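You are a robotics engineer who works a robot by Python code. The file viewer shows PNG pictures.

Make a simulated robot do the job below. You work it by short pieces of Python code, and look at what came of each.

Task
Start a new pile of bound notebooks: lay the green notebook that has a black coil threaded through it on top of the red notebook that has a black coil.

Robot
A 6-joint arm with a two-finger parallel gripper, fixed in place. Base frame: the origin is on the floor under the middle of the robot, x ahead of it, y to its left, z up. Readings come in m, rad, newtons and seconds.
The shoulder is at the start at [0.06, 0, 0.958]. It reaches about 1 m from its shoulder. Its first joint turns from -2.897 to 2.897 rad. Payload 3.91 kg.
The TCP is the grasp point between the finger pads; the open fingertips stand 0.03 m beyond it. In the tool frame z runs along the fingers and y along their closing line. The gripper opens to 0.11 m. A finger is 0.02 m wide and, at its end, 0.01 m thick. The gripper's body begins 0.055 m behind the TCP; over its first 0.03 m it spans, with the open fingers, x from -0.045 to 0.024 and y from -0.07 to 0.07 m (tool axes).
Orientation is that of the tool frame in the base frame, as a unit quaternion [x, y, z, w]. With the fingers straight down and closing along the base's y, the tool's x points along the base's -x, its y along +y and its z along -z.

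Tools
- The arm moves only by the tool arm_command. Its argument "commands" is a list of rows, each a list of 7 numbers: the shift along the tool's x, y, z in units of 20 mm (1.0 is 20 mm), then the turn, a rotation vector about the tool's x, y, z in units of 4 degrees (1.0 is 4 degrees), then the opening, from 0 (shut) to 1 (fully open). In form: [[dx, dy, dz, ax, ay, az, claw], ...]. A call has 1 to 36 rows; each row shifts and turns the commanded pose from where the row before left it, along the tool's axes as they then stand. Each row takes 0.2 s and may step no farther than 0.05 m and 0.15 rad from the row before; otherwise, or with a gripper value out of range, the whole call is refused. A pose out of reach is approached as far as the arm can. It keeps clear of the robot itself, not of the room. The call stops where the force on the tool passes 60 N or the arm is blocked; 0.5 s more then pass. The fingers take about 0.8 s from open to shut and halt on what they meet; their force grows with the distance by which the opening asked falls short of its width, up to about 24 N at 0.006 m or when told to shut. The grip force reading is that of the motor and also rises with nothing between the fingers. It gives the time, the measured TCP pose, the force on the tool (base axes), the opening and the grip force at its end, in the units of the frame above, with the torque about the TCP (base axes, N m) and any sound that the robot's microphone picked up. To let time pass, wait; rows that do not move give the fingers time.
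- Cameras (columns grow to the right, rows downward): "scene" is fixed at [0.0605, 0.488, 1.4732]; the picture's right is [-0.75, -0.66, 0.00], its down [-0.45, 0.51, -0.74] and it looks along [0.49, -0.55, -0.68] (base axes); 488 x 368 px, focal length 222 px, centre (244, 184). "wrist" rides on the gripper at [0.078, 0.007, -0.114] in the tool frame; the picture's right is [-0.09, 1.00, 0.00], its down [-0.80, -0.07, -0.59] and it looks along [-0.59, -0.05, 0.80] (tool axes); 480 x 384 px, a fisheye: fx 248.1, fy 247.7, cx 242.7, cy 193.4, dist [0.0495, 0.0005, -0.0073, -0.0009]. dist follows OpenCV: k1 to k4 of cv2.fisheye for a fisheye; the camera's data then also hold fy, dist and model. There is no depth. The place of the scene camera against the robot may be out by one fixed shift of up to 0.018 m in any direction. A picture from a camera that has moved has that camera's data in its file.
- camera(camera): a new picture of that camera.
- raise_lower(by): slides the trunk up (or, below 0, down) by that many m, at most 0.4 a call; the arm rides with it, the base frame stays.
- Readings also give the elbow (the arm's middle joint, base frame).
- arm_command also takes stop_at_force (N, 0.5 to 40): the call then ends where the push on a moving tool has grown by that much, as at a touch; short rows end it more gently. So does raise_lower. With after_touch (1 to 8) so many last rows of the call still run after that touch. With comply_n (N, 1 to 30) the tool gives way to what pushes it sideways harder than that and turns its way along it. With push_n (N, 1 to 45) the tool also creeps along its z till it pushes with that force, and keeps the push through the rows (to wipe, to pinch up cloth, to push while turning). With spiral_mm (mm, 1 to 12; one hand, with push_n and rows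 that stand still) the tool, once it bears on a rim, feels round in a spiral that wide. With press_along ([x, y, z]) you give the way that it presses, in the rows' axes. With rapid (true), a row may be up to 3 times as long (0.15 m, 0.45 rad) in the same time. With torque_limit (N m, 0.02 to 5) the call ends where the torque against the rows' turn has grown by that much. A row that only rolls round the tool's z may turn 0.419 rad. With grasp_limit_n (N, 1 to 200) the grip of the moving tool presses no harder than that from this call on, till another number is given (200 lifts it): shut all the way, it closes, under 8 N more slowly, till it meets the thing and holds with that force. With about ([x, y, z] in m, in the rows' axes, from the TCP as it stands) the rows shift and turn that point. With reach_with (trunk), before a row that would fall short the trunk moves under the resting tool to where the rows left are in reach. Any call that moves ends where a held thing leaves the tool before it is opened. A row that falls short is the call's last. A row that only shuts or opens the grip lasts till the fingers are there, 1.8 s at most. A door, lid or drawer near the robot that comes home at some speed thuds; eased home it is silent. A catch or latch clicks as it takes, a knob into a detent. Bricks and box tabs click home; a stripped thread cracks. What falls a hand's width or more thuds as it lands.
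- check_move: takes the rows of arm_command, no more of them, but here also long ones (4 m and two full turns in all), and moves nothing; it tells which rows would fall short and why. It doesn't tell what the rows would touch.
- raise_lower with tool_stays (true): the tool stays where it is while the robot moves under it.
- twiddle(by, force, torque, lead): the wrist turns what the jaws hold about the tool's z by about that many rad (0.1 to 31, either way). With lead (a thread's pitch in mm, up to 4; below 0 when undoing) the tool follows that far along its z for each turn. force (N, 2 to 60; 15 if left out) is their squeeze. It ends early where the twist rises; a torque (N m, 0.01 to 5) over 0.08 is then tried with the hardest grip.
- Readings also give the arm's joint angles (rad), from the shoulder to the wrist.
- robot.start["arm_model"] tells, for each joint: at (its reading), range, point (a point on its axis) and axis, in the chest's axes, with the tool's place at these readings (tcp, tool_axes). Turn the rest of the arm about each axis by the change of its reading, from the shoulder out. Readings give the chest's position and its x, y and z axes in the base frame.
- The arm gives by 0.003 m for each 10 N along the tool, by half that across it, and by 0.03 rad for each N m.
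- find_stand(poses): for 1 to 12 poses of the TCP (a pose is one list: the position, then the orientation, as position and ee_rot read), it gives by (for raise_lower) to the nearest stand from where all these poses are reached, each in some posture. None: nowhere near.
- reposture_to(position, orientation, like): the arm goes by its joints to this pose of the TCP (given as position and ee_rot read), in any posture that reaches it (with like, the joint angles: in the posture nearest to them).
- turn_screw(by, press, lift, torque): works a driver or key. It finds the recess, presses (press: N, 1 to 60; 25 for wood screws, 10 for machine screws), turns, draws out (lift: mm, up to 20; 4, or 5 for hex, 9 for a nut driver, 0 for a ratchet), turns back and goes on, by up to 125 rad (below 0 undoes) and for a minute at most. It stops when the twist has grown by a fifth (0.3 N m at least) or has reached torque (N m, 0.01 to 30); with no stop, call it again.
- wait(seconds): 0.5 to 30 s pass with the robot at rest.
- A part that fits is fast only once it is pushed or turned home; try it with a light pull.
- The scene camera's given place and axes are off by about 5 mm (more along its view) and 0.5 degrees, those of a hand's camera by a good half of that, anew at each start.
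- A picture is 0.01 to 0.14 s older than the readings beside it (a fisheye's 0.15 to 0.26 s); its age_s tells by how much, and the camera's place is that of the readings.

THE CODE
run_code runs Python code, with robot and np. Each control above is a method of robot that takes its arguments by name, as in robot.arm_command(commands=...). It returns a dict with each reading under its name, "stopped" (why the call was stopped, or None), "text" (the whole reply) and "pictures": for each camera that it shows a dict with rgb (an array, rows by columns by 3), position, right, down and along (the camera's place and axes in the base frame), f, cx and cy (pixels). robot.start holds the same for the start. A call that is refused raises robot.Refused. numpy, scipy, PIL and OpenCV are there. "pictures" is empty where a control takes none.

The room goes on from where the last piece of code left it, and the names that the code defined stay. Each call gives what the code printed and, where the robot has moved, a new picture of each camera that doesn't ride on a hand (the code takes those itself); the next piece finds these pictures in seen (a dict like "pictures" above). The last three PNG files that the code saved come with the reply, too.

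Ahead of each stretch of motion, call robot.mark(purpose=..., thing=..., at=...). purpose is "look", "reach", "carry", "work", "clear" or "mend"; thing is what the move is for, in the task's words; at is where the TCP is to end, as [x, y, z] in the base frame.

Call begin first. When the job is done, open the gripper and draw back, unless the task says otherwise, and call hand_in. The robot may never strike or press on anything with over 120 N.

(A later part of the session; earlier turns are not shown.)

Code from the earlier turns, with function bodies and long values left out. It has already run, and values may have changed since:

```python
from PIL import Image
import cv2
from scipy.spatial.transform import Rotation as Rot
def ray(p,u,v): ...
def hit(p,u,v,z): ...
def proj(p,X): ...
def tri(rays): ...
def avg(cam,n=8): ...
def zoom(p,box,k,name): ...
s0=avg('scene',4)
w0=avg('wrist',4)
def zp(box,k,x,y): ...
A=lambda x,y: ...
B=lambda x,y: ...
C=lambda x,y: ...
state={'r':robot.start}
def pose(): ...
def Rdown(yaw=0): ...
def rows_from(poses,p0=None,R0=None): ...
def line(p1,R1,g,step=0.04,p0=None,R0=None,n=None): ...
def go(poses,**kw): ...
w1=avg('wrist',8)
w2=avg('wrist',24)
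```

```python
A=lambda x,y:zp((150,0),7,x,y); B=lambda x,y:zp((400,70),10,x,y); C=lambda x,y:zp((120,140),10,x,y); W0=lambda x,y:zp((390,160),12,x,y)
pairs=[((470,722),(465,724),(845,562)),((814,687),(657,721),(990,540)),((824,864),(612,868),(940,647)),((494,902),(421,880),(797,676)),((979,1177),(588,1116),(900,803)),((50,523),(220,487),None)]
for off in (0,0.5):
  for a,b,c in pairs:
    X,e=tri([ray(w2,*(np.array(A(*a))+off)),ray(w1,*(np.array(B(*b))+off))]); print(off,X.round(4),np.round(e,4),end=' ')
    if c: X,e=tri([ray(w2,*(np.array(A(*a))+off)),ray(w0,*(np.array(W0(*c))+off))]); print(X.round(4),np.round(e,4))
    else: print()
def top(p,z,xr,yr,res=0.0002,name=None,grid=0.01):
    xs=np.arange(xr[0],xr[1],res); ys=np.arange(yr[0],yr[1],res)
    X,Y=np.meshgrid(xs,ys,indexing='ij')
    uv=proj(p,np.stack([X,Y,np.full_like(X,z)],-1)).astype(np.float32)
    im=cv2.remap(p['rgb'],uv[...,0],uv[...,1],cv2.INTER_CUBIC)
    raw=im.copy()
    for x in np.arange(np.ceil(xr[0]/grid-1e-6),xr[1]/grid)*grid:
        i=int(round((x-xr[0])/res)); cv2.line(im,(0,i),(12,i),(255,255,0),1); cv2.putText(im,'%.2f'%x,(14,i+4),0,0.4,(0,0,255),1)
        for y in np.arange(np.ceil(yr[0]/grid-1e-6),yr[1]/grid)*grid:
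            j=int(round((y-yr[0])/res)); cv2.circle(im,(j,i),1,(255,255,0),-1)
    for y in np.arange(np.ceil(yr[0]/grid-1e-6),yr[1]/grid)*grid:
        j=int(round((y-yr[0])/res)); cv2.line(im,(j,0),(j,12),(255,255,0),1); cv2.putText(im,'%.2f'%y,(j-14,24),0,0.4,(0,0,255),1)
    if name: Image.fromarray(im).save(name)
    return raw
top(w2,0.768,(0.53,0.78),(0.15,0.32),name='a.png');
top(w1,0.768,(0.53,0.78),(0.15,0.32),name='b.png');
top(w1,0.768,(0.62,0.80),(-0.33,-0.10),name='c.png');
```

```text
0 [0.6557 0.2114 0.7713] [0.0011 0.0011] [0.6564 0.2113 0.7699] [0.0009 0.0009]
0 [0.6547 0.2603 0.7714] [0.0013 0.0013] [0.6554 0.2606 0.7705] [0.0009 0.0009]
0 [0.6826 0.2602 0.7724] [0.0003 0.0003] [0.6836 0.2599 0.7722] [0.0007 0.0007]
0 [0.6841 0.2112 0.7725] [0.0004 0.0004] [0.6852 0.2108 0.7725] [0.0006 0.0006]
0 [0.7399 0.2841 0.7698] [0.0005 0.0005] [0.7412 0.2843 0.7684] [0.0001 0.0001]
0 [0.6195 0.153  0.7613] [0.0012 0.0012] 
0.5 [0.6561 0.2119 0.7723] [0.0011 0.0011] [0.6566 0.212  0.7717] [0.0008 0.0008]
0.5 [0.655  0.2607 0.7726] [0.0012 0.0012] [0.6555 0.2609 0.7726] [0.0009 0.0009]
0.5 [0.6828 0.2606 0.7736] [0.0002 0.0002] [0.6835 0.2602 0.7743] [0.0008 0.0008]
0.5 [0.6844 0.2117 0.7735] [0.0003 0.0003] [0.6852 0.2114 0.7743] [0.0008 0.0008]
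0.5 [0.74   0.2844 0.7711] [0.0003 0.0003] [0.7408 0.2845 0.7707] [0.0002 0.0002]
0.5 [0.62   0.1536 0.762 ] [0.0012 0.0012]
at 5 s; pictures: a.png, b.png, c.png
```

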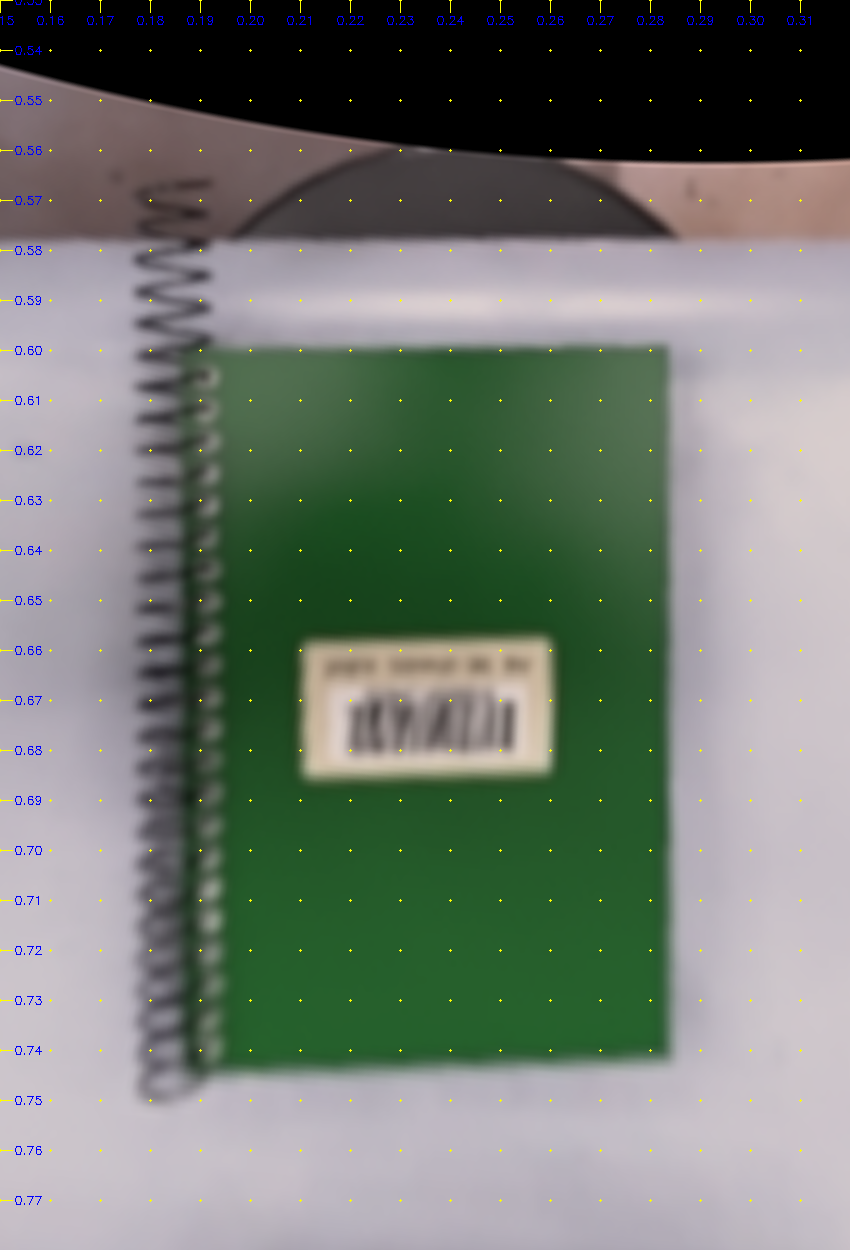

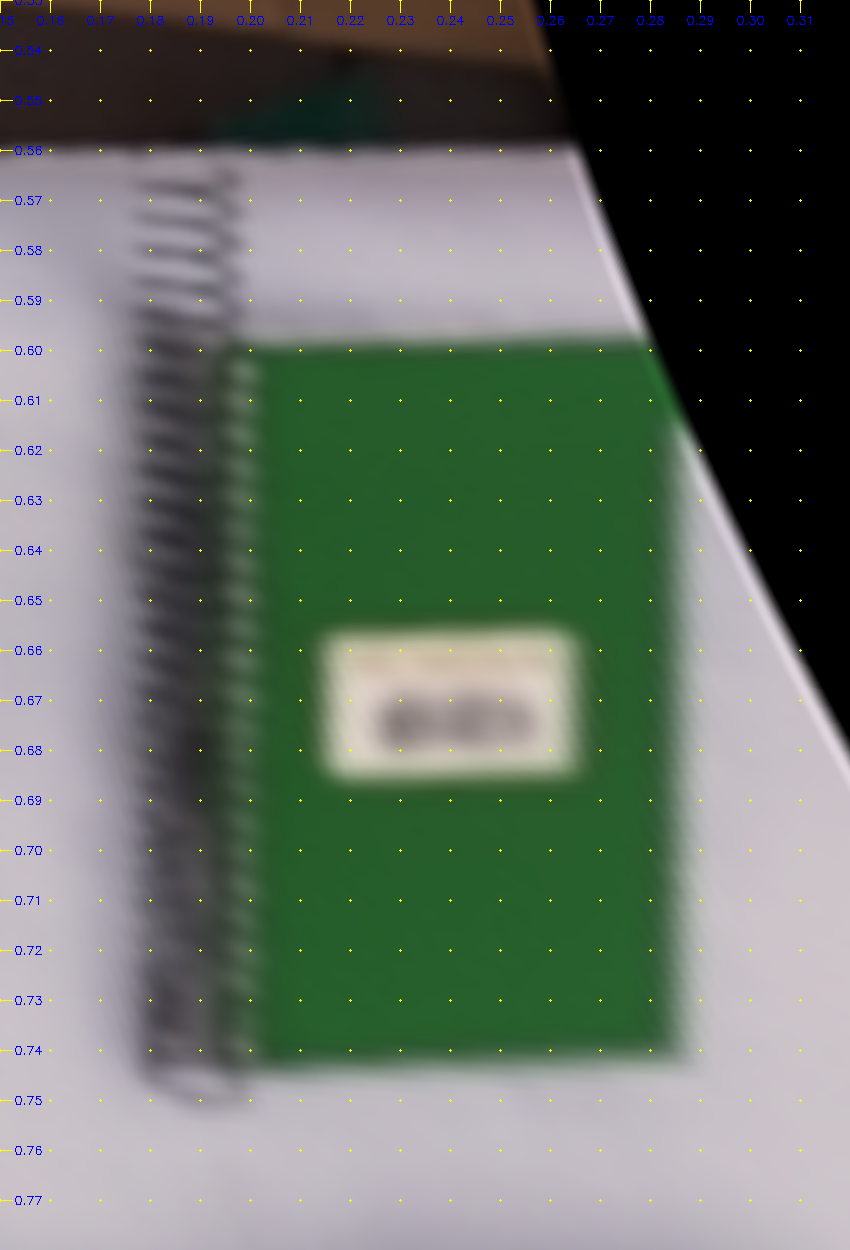

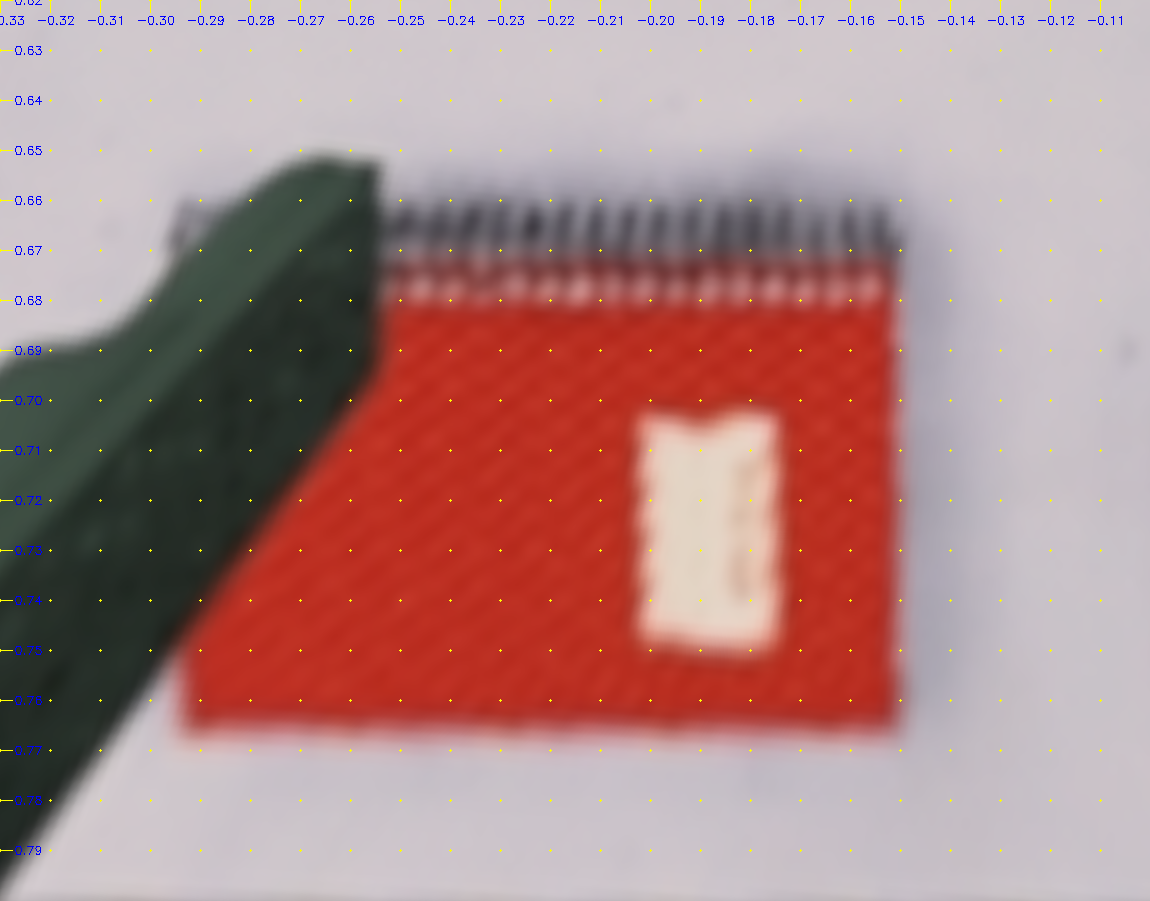

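```python
rr=robot.camera(camera='wrist'); print(rr['text'])
p,R=pose()
print(R.inv().apply(w2['position']-p))
def overlay(pic,pts,box,k,name):
    im=np.array(Image.fromarray(pic['rgb']).crop(box).resize(((box[2]-box[0])*k,(box[3]-box[1])*k),Image.BICUBIC))
    im=(255*(im/255.)**0.6).astype(np.uint8)
    for X in pts:
        u,v=proj(pic,X); cv2.circle(im,(int(round((u+0.5-box[0])*k)),int(round((v+0.5-box[1])*k))),3,(255,0,0),-1)
    Image.fromarray(im).save(name)
pts=[p+R.apply([x,y,z]) for x in(-0.01,0.01) for y in(-0.055,0.055) for z in (0.03,0.02,0.01,0,-0.01,-0.02)]
overlay(w2,pts,(90,140,190,240),10,'a.png');overlay(w2,pts,(305,125,405,225),10,'b.png')
```

```text
taken
[ 0.07768593  0.00727296 -0.11434111]
at 5 s; pictures: a.png, b.png
```

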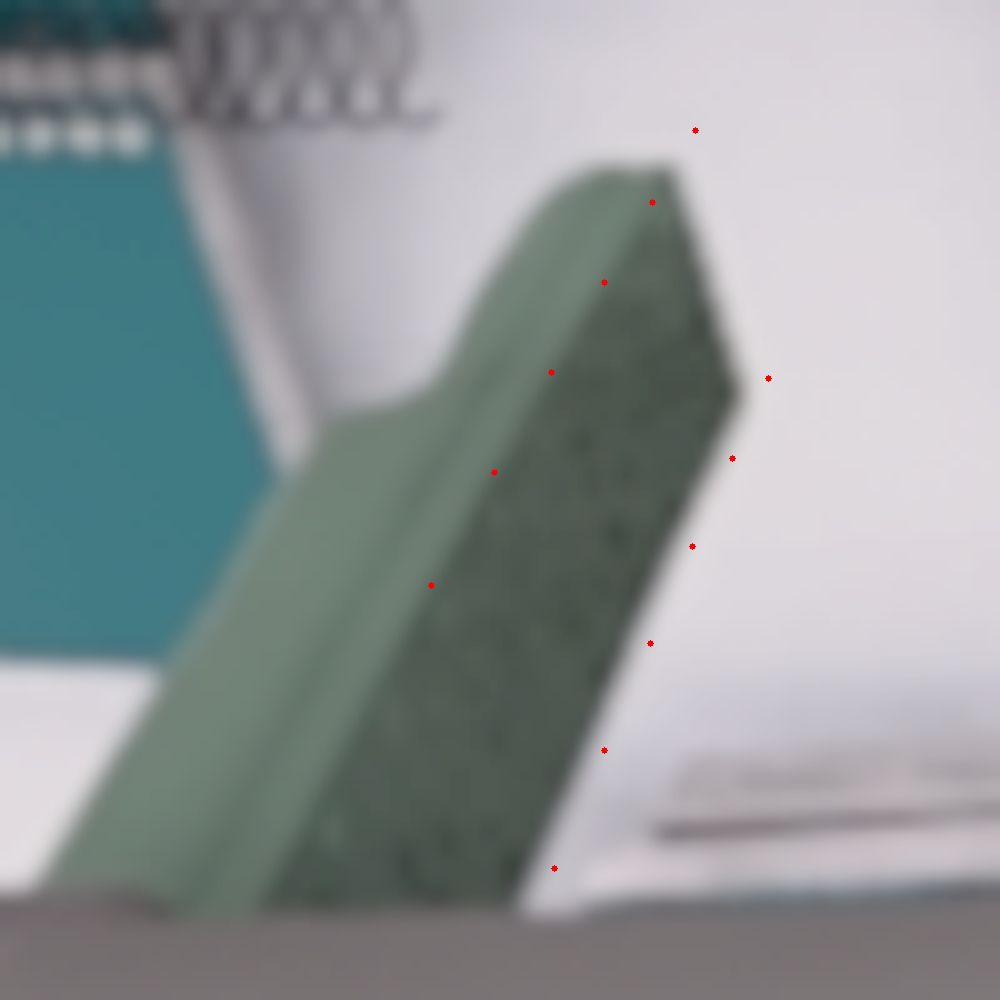

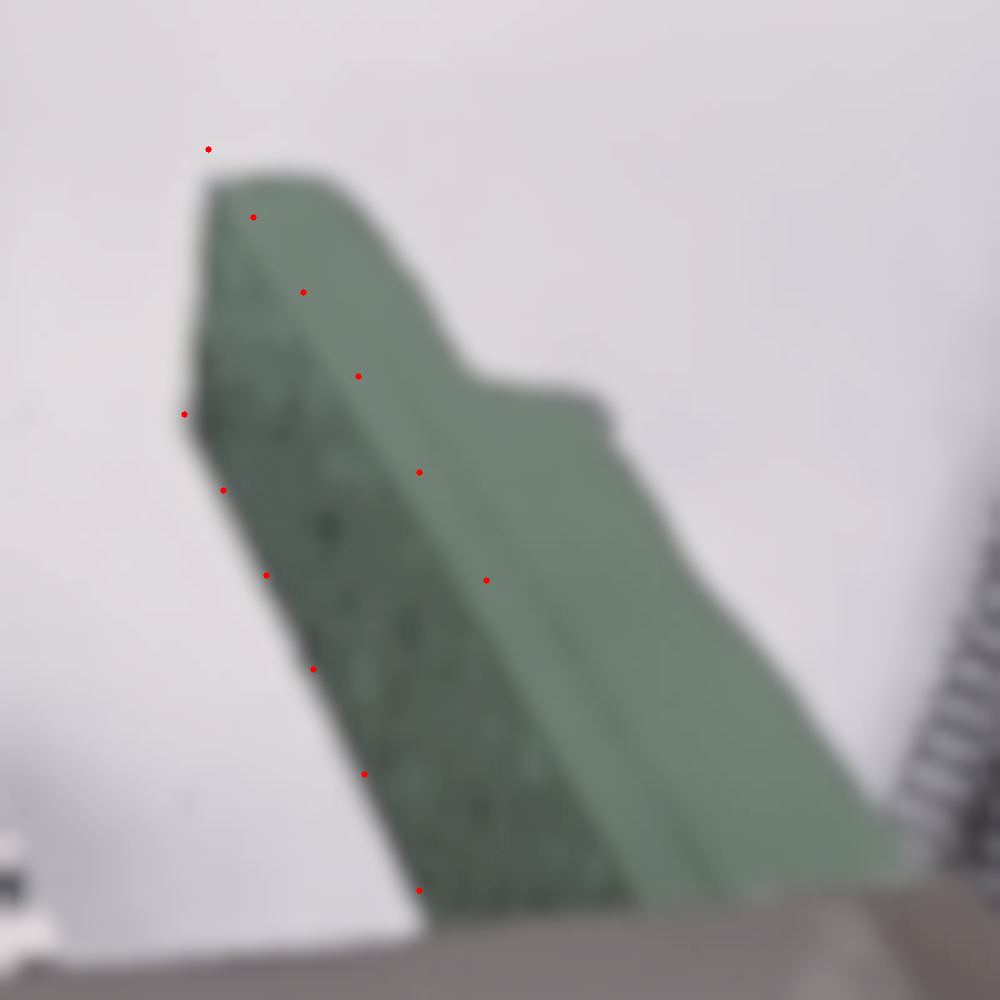

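```python
robot.mark(purpose='reach',thing='green notebook with a black coil',at=[0.669,0.2312,0.793])
r=go(line([0.669,0.2312,0.815],Rdown(),1,step=0.02))
w3=avg('wrist',16)
zoom(w3,(100,40,400,250),4,'a.png')
top(w3,0.769,(0.60,0.76),(0.15,0.32),res=0.00015,name='b.png');
print(w3['position'])
```

```text
t: 6.7
position: [0.668, 0.2312, 0.8154]
ee_rot: [0.001, 1.0, 0.001, 0.0]
wrist_force: [0.2, -0.3, 0.5]
ft_torque: [0.0, -0.03, -0.01]
gripper_width: 0.1101
grasp_force: 0.1
joint angles: [-0.463, 1.025, 0.0, 0.991, 0.0, 1.121, 0.464]
elbow: [0.3679, 0.1518, 1.2248]
joints allow a turn about the tool's z of: [2.443, -3.491]
trunk travel left (down, up): [-0.373, 0.167]
chest position: [0.0005, 0.0005, 0.9585]
chest axes: [[1.0, 0.0, -0.0018], [0.0, 1.0, -0.001], [0.0018, 0.001, 1.0]]
wrist noise 5.470914505748801
[0.5903 0.238  0.9293]
at 7 s; pictures: scene, a.png, b.png
```

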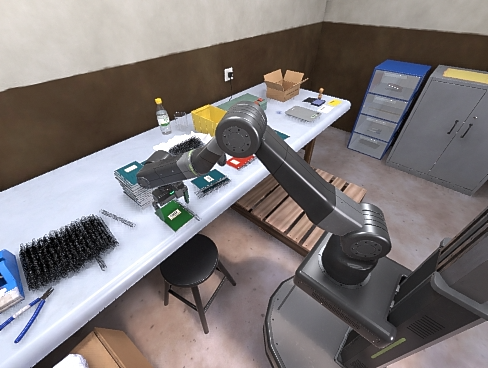

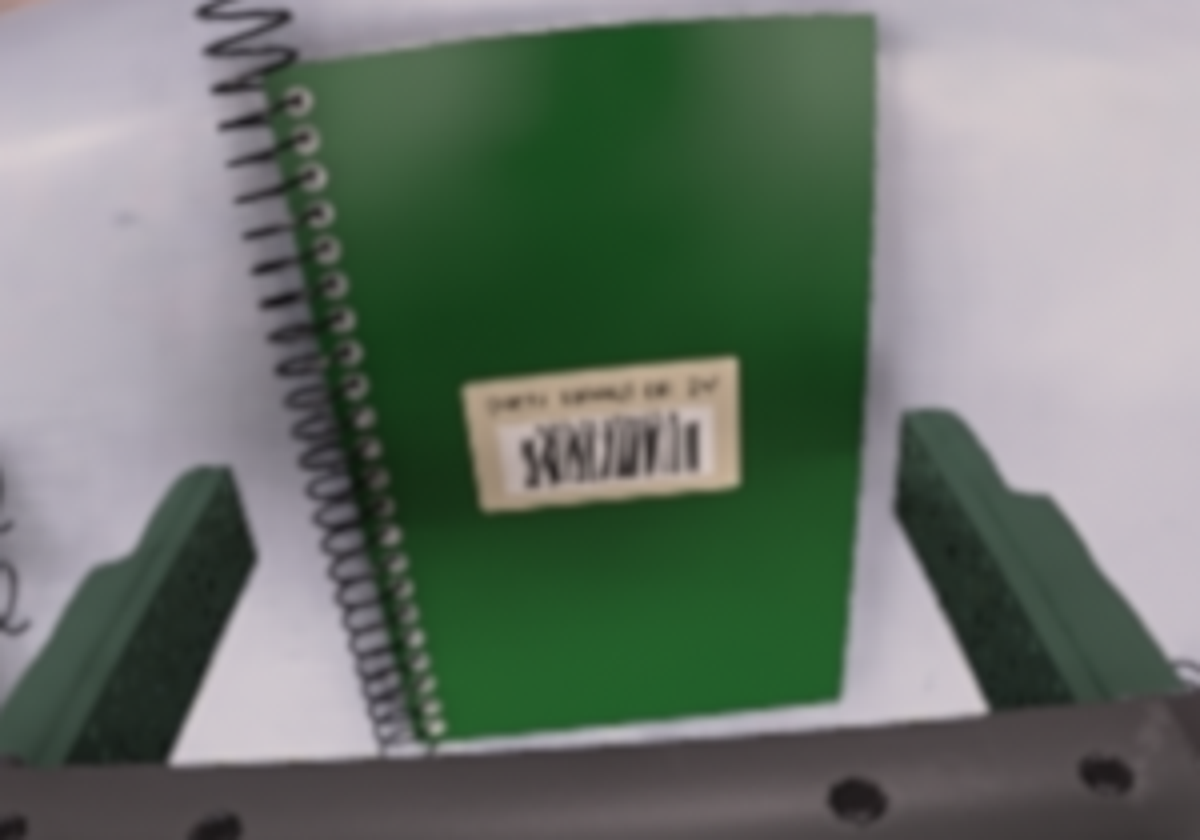

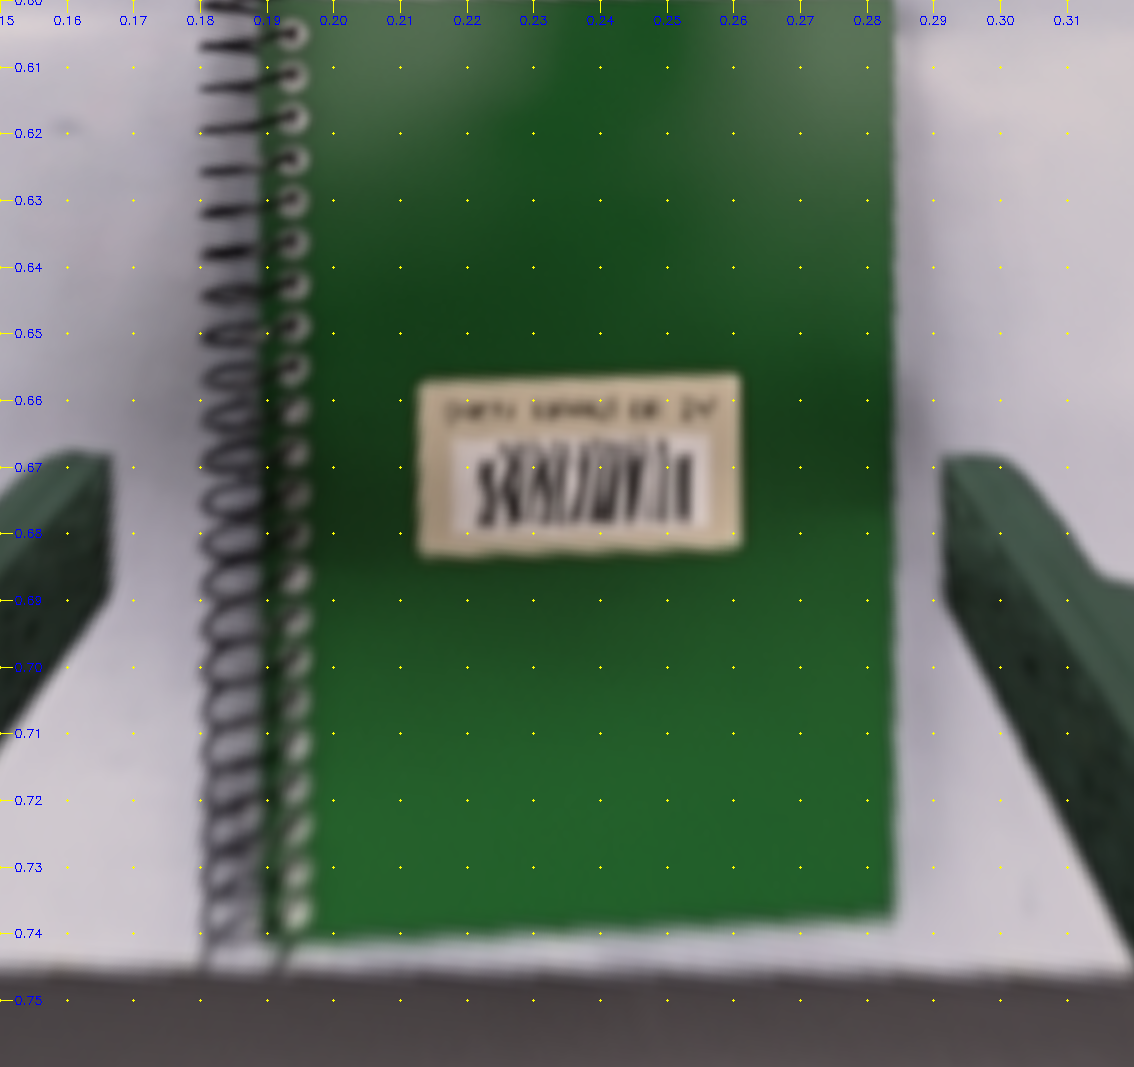

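```python
for p_ in (w2,w3): print({k:v for k,v in p_.items() if k in('position','right','down','along')})
xr=(0.56,0.76);yr=(0.14,0.32)
T=[top(p_,0.769,xr,yr,res=0.0002,name=n) for p_,n in((w1,'a.png'),(w2,'b.png'),(w3,'c.png'))]
g=[cv2.cvtColor(t,cv2.COLOR_RGB2GRAY).astype(np.float32) for t in T]
def ecc(a,b,box,mode,blur=0,init=None):
    (x0,x1,y0,y1)=box
    m=np.zeros(a.shape,np.uint8); i0,i1=int((x0-xr[0])/.0002),int((x1-xr[0])/.0002);j0,j1=int((y0-yr[0])/.0002),int((y1-yr[0])/.0002)
    if blur: b=cv2.GaussianBlur(b,(0,0),blur)
    M=np.array([[1,0,j0],[0,1,i0]],np.float32)
    if init is not None: M[:,2]+=init
    cc,M=cv2.findTransformECC(a[i0:i1,j0:j1],b,M,mode,(3,200,1e-7),None,5)
    def f(x,y):
        q=M@np.array([(y-yr[0])/.0002-j0,(x-xr[0])/.0002-i0,1]); return (xr[0]+q[1]*.0002,yr[0]+q[0]*.0002)
    return cc,M,f
cc,M,f=ecc(g[1],g[2],(0.65,0.695,0.203,0.268),cv2.MOTION_AFFINE,blur=3);print(cc,M)
for x,y in[(0.657,0.211),(0.657,0.26),(0.685,0.26),(0.685,0.211)]:
    q=f(x,y); 
    rs=[(w2['position'],np.array([x,y,.769])-w2['position']),(w3['position'],np.array([*q,.769])-w3['position'])]
    print(np.round(q,4),tri([(o,d/np.linalg.norm(d)) for o,d in rs]))
```

```text
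{'position': array([0.5907, 0.2428, 1.0155]), 'right': array([0.0888, 0.9961, 0.0011]), 'down': array([ 0.7992, -0.0719,  0.5968]), 'along': array([ 0.5945, -0.0521, -0.8024])}
{'position': array([0.5903, 0.238 , 0.9293]), 'right': array([0.0903, 0.9959, 0.0017]), 'down': array([ 0.7993, -0.0734,  0.5965]), 'along': array([ 0.5942, -0.0524, -0.8026])}
0.9797726547749256 [[ 9.6859920e-01  1.3600078e-02  3.2637482e+02]
 [-5.3818990e-04  9.7295612e-01  4.4394867e+02]]
[0.6558 0.2131] (array([0.66004625, 0.21053052, 0.75823745]), [np.float64(0.000928368186006247), np.float64(0.0009283681860062566)])
[0.6558 0.2606] (array([0.65814438, 0.26084002, 0.76380343]), [np.float64(0.0005394163941011191), np.float64(0.0005394163941013151)])
[0.683 0.261] (array([0.68739421, 0.26123447, 0.76195392]), [np.float64(0.0007994143537924465), np.float64(0.0007994143537923828)])
[0.683  0.2135] (array([0.68929336, 0.21070541, 0.75803776]), [np.float64(0.0011197072779187626), np.float64(0.0011197072779187186)])
at 7 s; pictures: a.png, b.png, c.png
```

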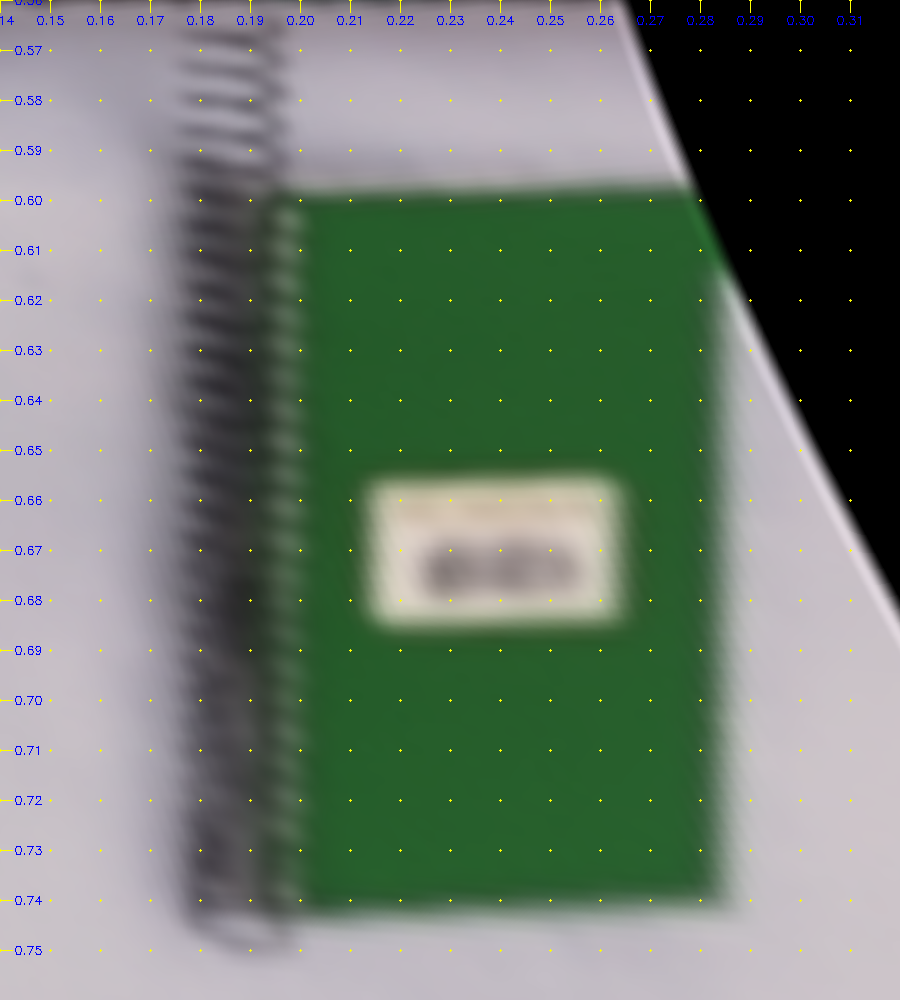

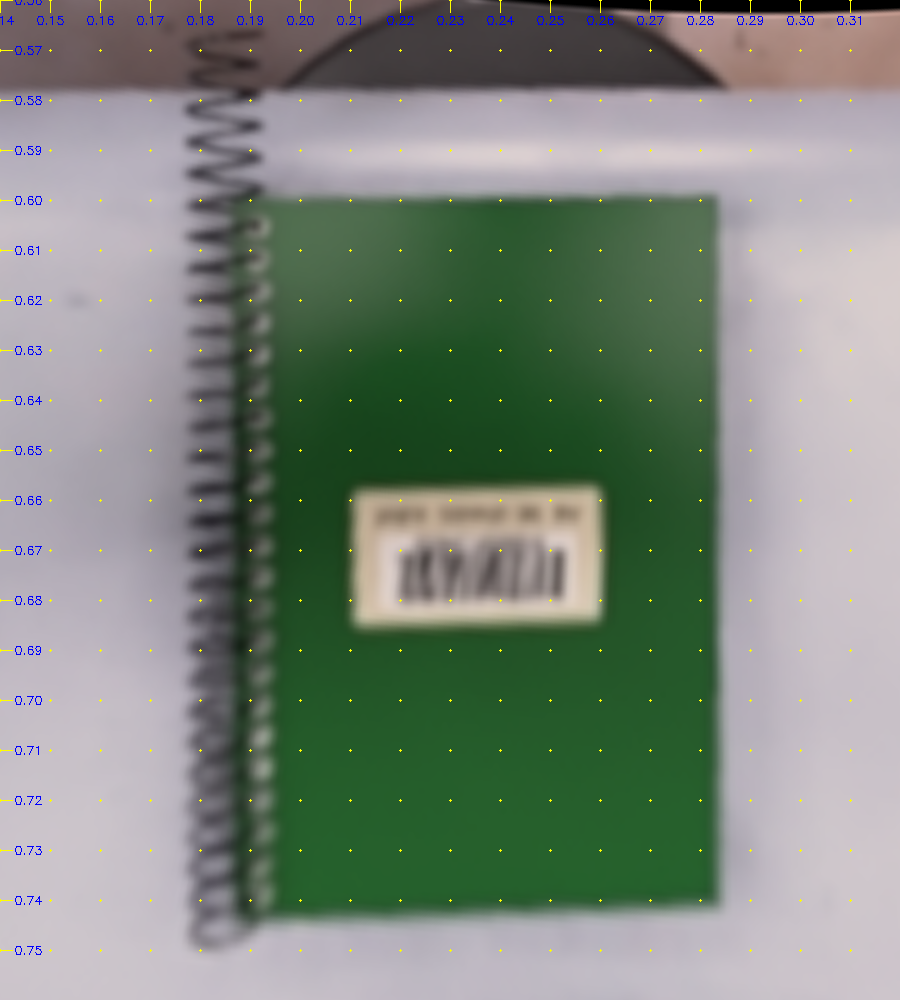

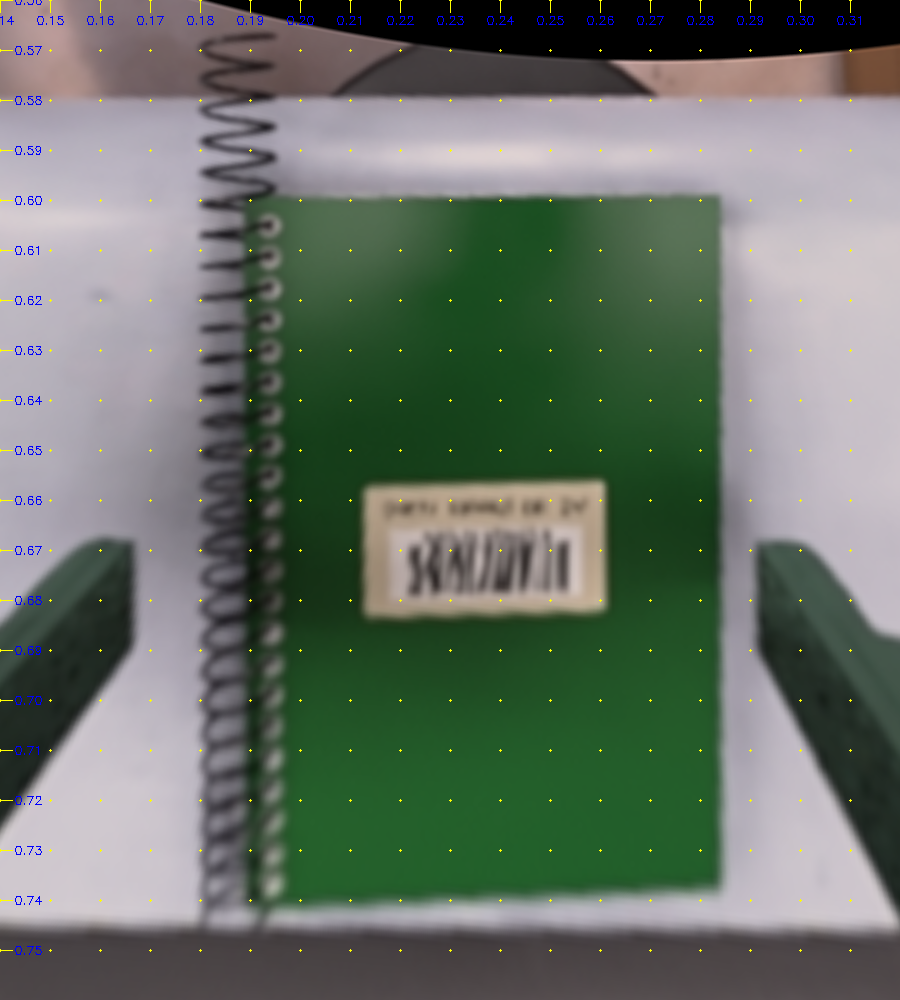

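```python
w3b=avg('wrist',24); s3=avg('scene',4)
print(w3b['position'],w3b['age_s'],w3b['along'])
T3=top(w3b,0.769,xr,yr,res=0.0002,name='a.png')
g3=cv2.cvtColor(T3,cv2.COLOR_RGB2GRAY).astype(np.float32)
print(ecc(g[2],g3,(0.61,0.735,0.185,0.28),cv2.MOTION_AFFINE)[:2])
zoom(s3,(135,165,215,240),14,'b.png')
zoom(w3b,(0,0,480,384),3,'c.png')
```

```text
wrist noise 5.406310212839884
scene noise 0.6415611108752733
[0.5903 0.238  0.9293] 0.165 [ 0.5942 -0.0524 -0.8026]
(0.999927565758391, array([[9.9997675e-01, 3.5308098e-05, 2.2399225e+02],
       [9.2051678e-06, 1.0000124e+00, 2.4899734e+02]], dtype=float32))
at 7 s; pictures: a.png, b.png, c.png
```

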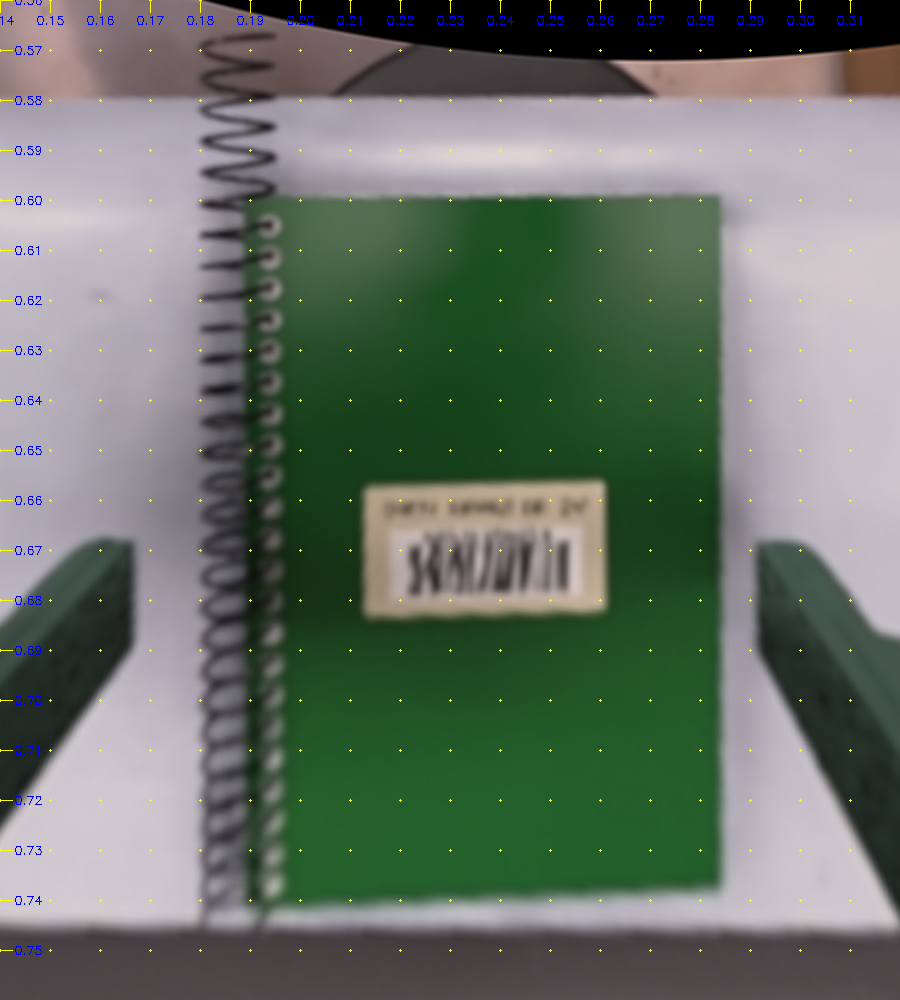

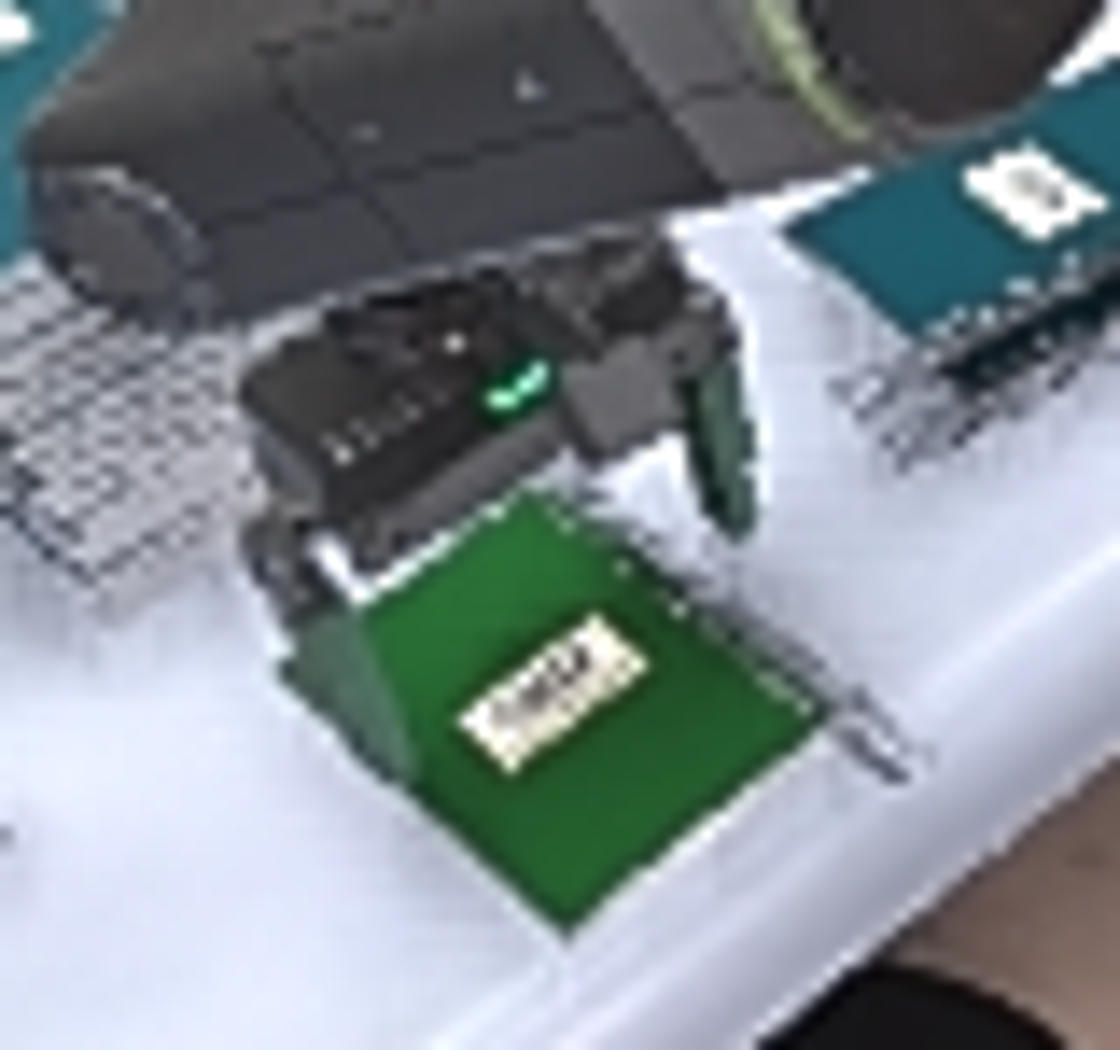

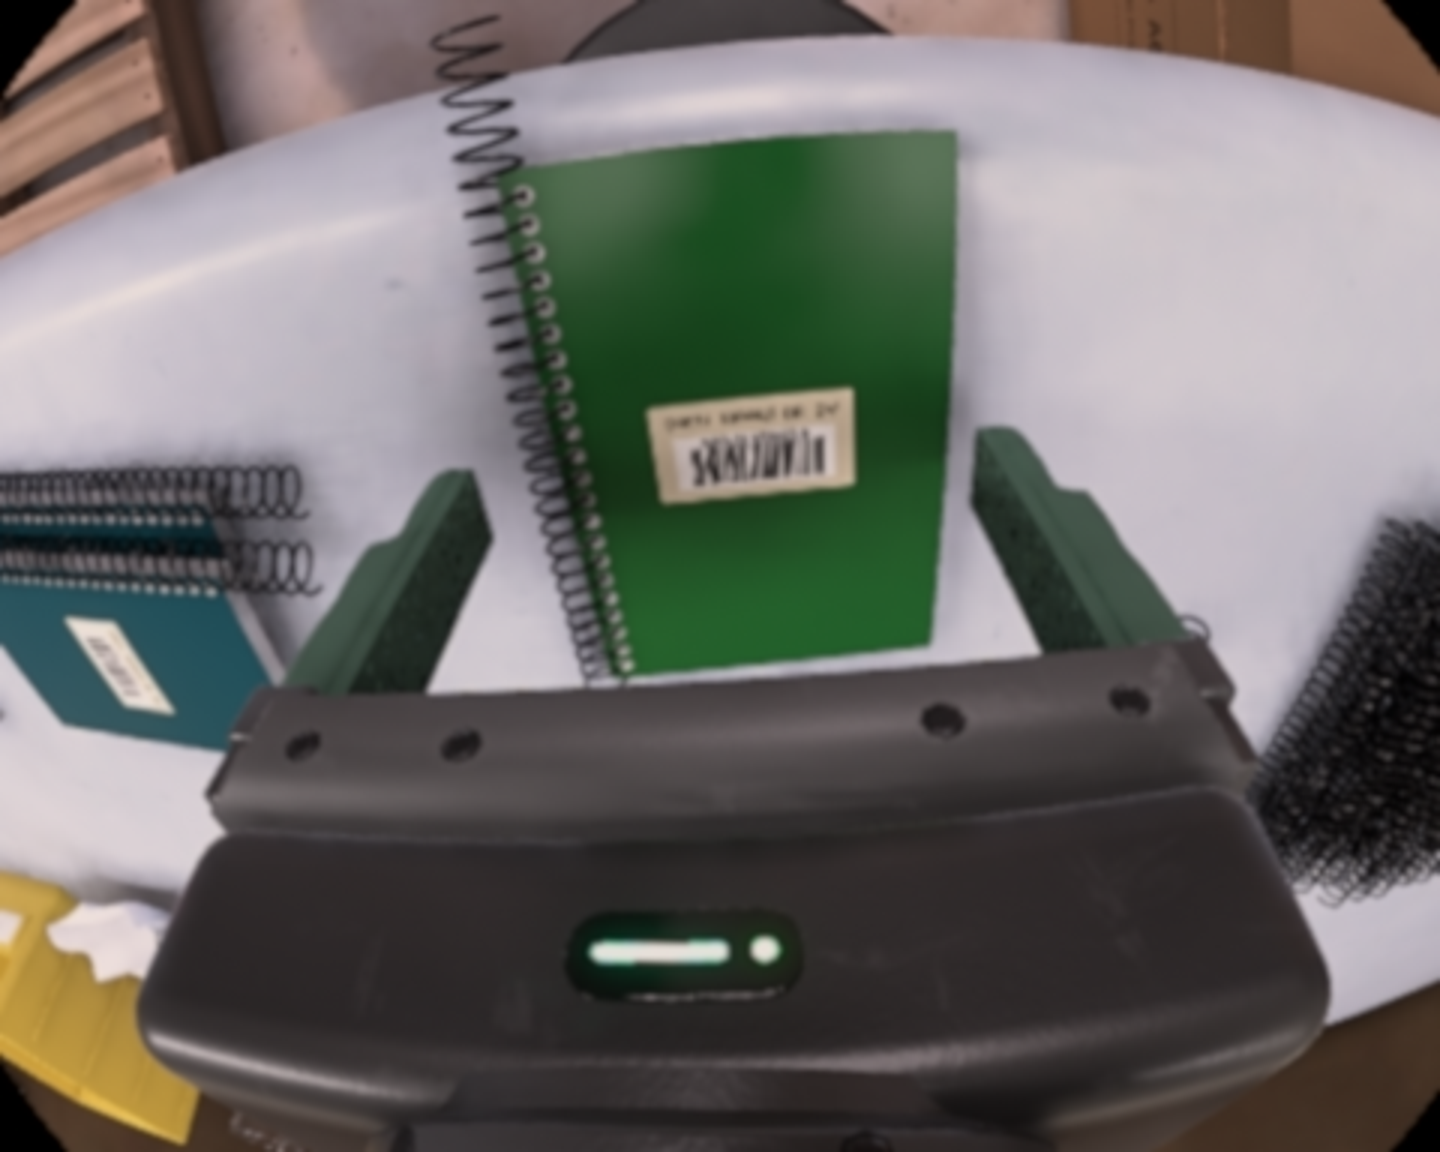

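```python
r=robot.wait(seconds=0.5); state['r']=r; print(r['text'])
w4=avg('wrist',16)
print(w4['position'],w4['age_s'],w4['along'])
T4=top(w4,0.769,xr,yr,res=0.0002,name='a.png')
g4=cv2.cvtColor(T4,cv2.COLOR_RGB2GRAY).astype(np.float32)
print(ecc(g[2],g4,(0.61,0.735,0.185,0.28),cv2.MOTION_AFFINE)[:2])
```

```text
t: 7.2
position: [0.668, 0.2311, 0.8159]
ee_rot: [0.001, 1.0, 0.001, 0.001]
wrist_force: [0.0, -0.4, 0.3]
mean force: [0.11, 0.01, 0.26]
ft_torque: [0.01, -0.01, -0.02]
gripper_width: 0.1101
grasp_force: 0.0
joint angles: [-0.463, 1.025, 0.0, 0.991, 0.0, 1.121, 0.464]
elbow: [0.3666, 0.1523, 1.2256]
trunk travel left (down, up): [-0.373, 0.167]
chest position: [0.0004, 0.0005, 0.9585]
chest axes: [[1.0, 0.0, -0.0017], [0.0, 1.0, -0.001], [0.0017, 0.001, 1.0]]
wrist noise 5.015185286075333
[0.5902 0.238  0.9297] 0.173 [ 0.5946 -0.0523 -0.8023]
(0.9912448048983987, array([[ 1.0117897e+00, -1.3726701e-04,  2.2122414e+02],
       [-1.0434443e-03,  1.0125024e+00,  2.5000951e+02]], dtype=float32))
at 7 s; pictures: scene, a.png
```

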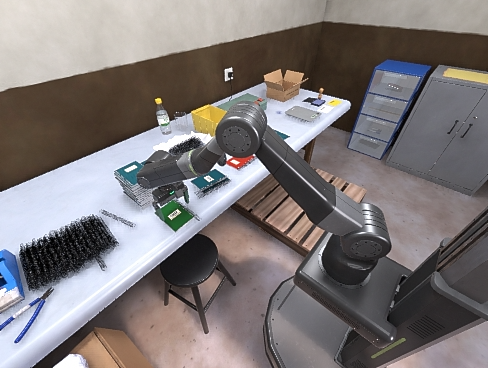

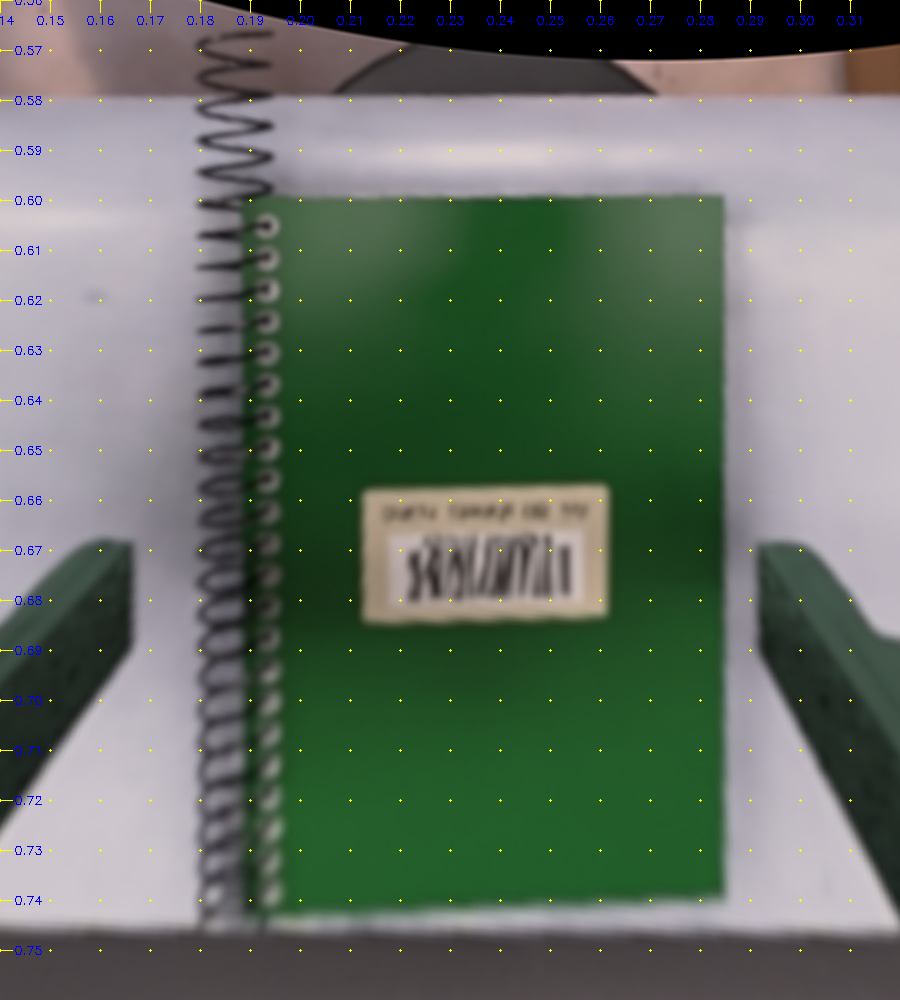

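```python
P=[([0.6685,0.2333,0.811],Rdown(),1),([0.6685,0.2333,0.807],Rdown(),1),([0.6685,0.2333,0.803],Rdown(),1),([0.6685,0.2333,0.803],Rdown(),1)]
r=go(P,stop_at_force=3)
w5=avg('wrist',16)
print(w5['position'])
T5=top(w5,0.769,xr,yr,res=0.0002,name='a.png')
zoom(w5,(100,40,400,250),4,'b.png')
g5=cv2.cvtColor(T5,cv2.COLOR_RGB2GRAY).astype(np.float32)
print(ecc(g4,g5,(0.595,0.72,0.185,0.28),cv2.MOTION_AFFINE)[:2])
```

```text
t: 8.4
position: [0.6687, 0.2351, 0.8031]
ee_rot: [0.001, 1.0, 0.001, 0.001]
wrist_force: [1.3, -0.6, 0.2]
ft_torque: [0.03, -0.02, 0.02]
gripper_width: 0.1101
grasp_force: 0.1
joint angles: [-0.468, 1.045, 0.0, 0.991, 0.0, 1.098, 0.469]
elbow: [0.3701, 0.1544, 1.2154]
joints allow a turn about the tool's z of: [2.443, -3.491]
trunk travel left (down, up): [-0.373, 0.167]
chest position: [0.0005, 0.0005, 0.9585]
chest axes: [[1.0, 0.0, -0.0017], [0.0, 1.0, -0.001], [0.0017, 0.001, 1.0]]
wrist noise 4.642187667996942
[0.5909 0.2415 0.9176]
(0.9861379591143894, array([[ 1.0094721e+00, -1.7935224e-03,  2.2242049e+02],
       [ 3.1915898e-04,  1.0055453e+00,  1.7966479e+02]], dtype=float32))
at 8 s; pictures: scene, a.png, b.png
```

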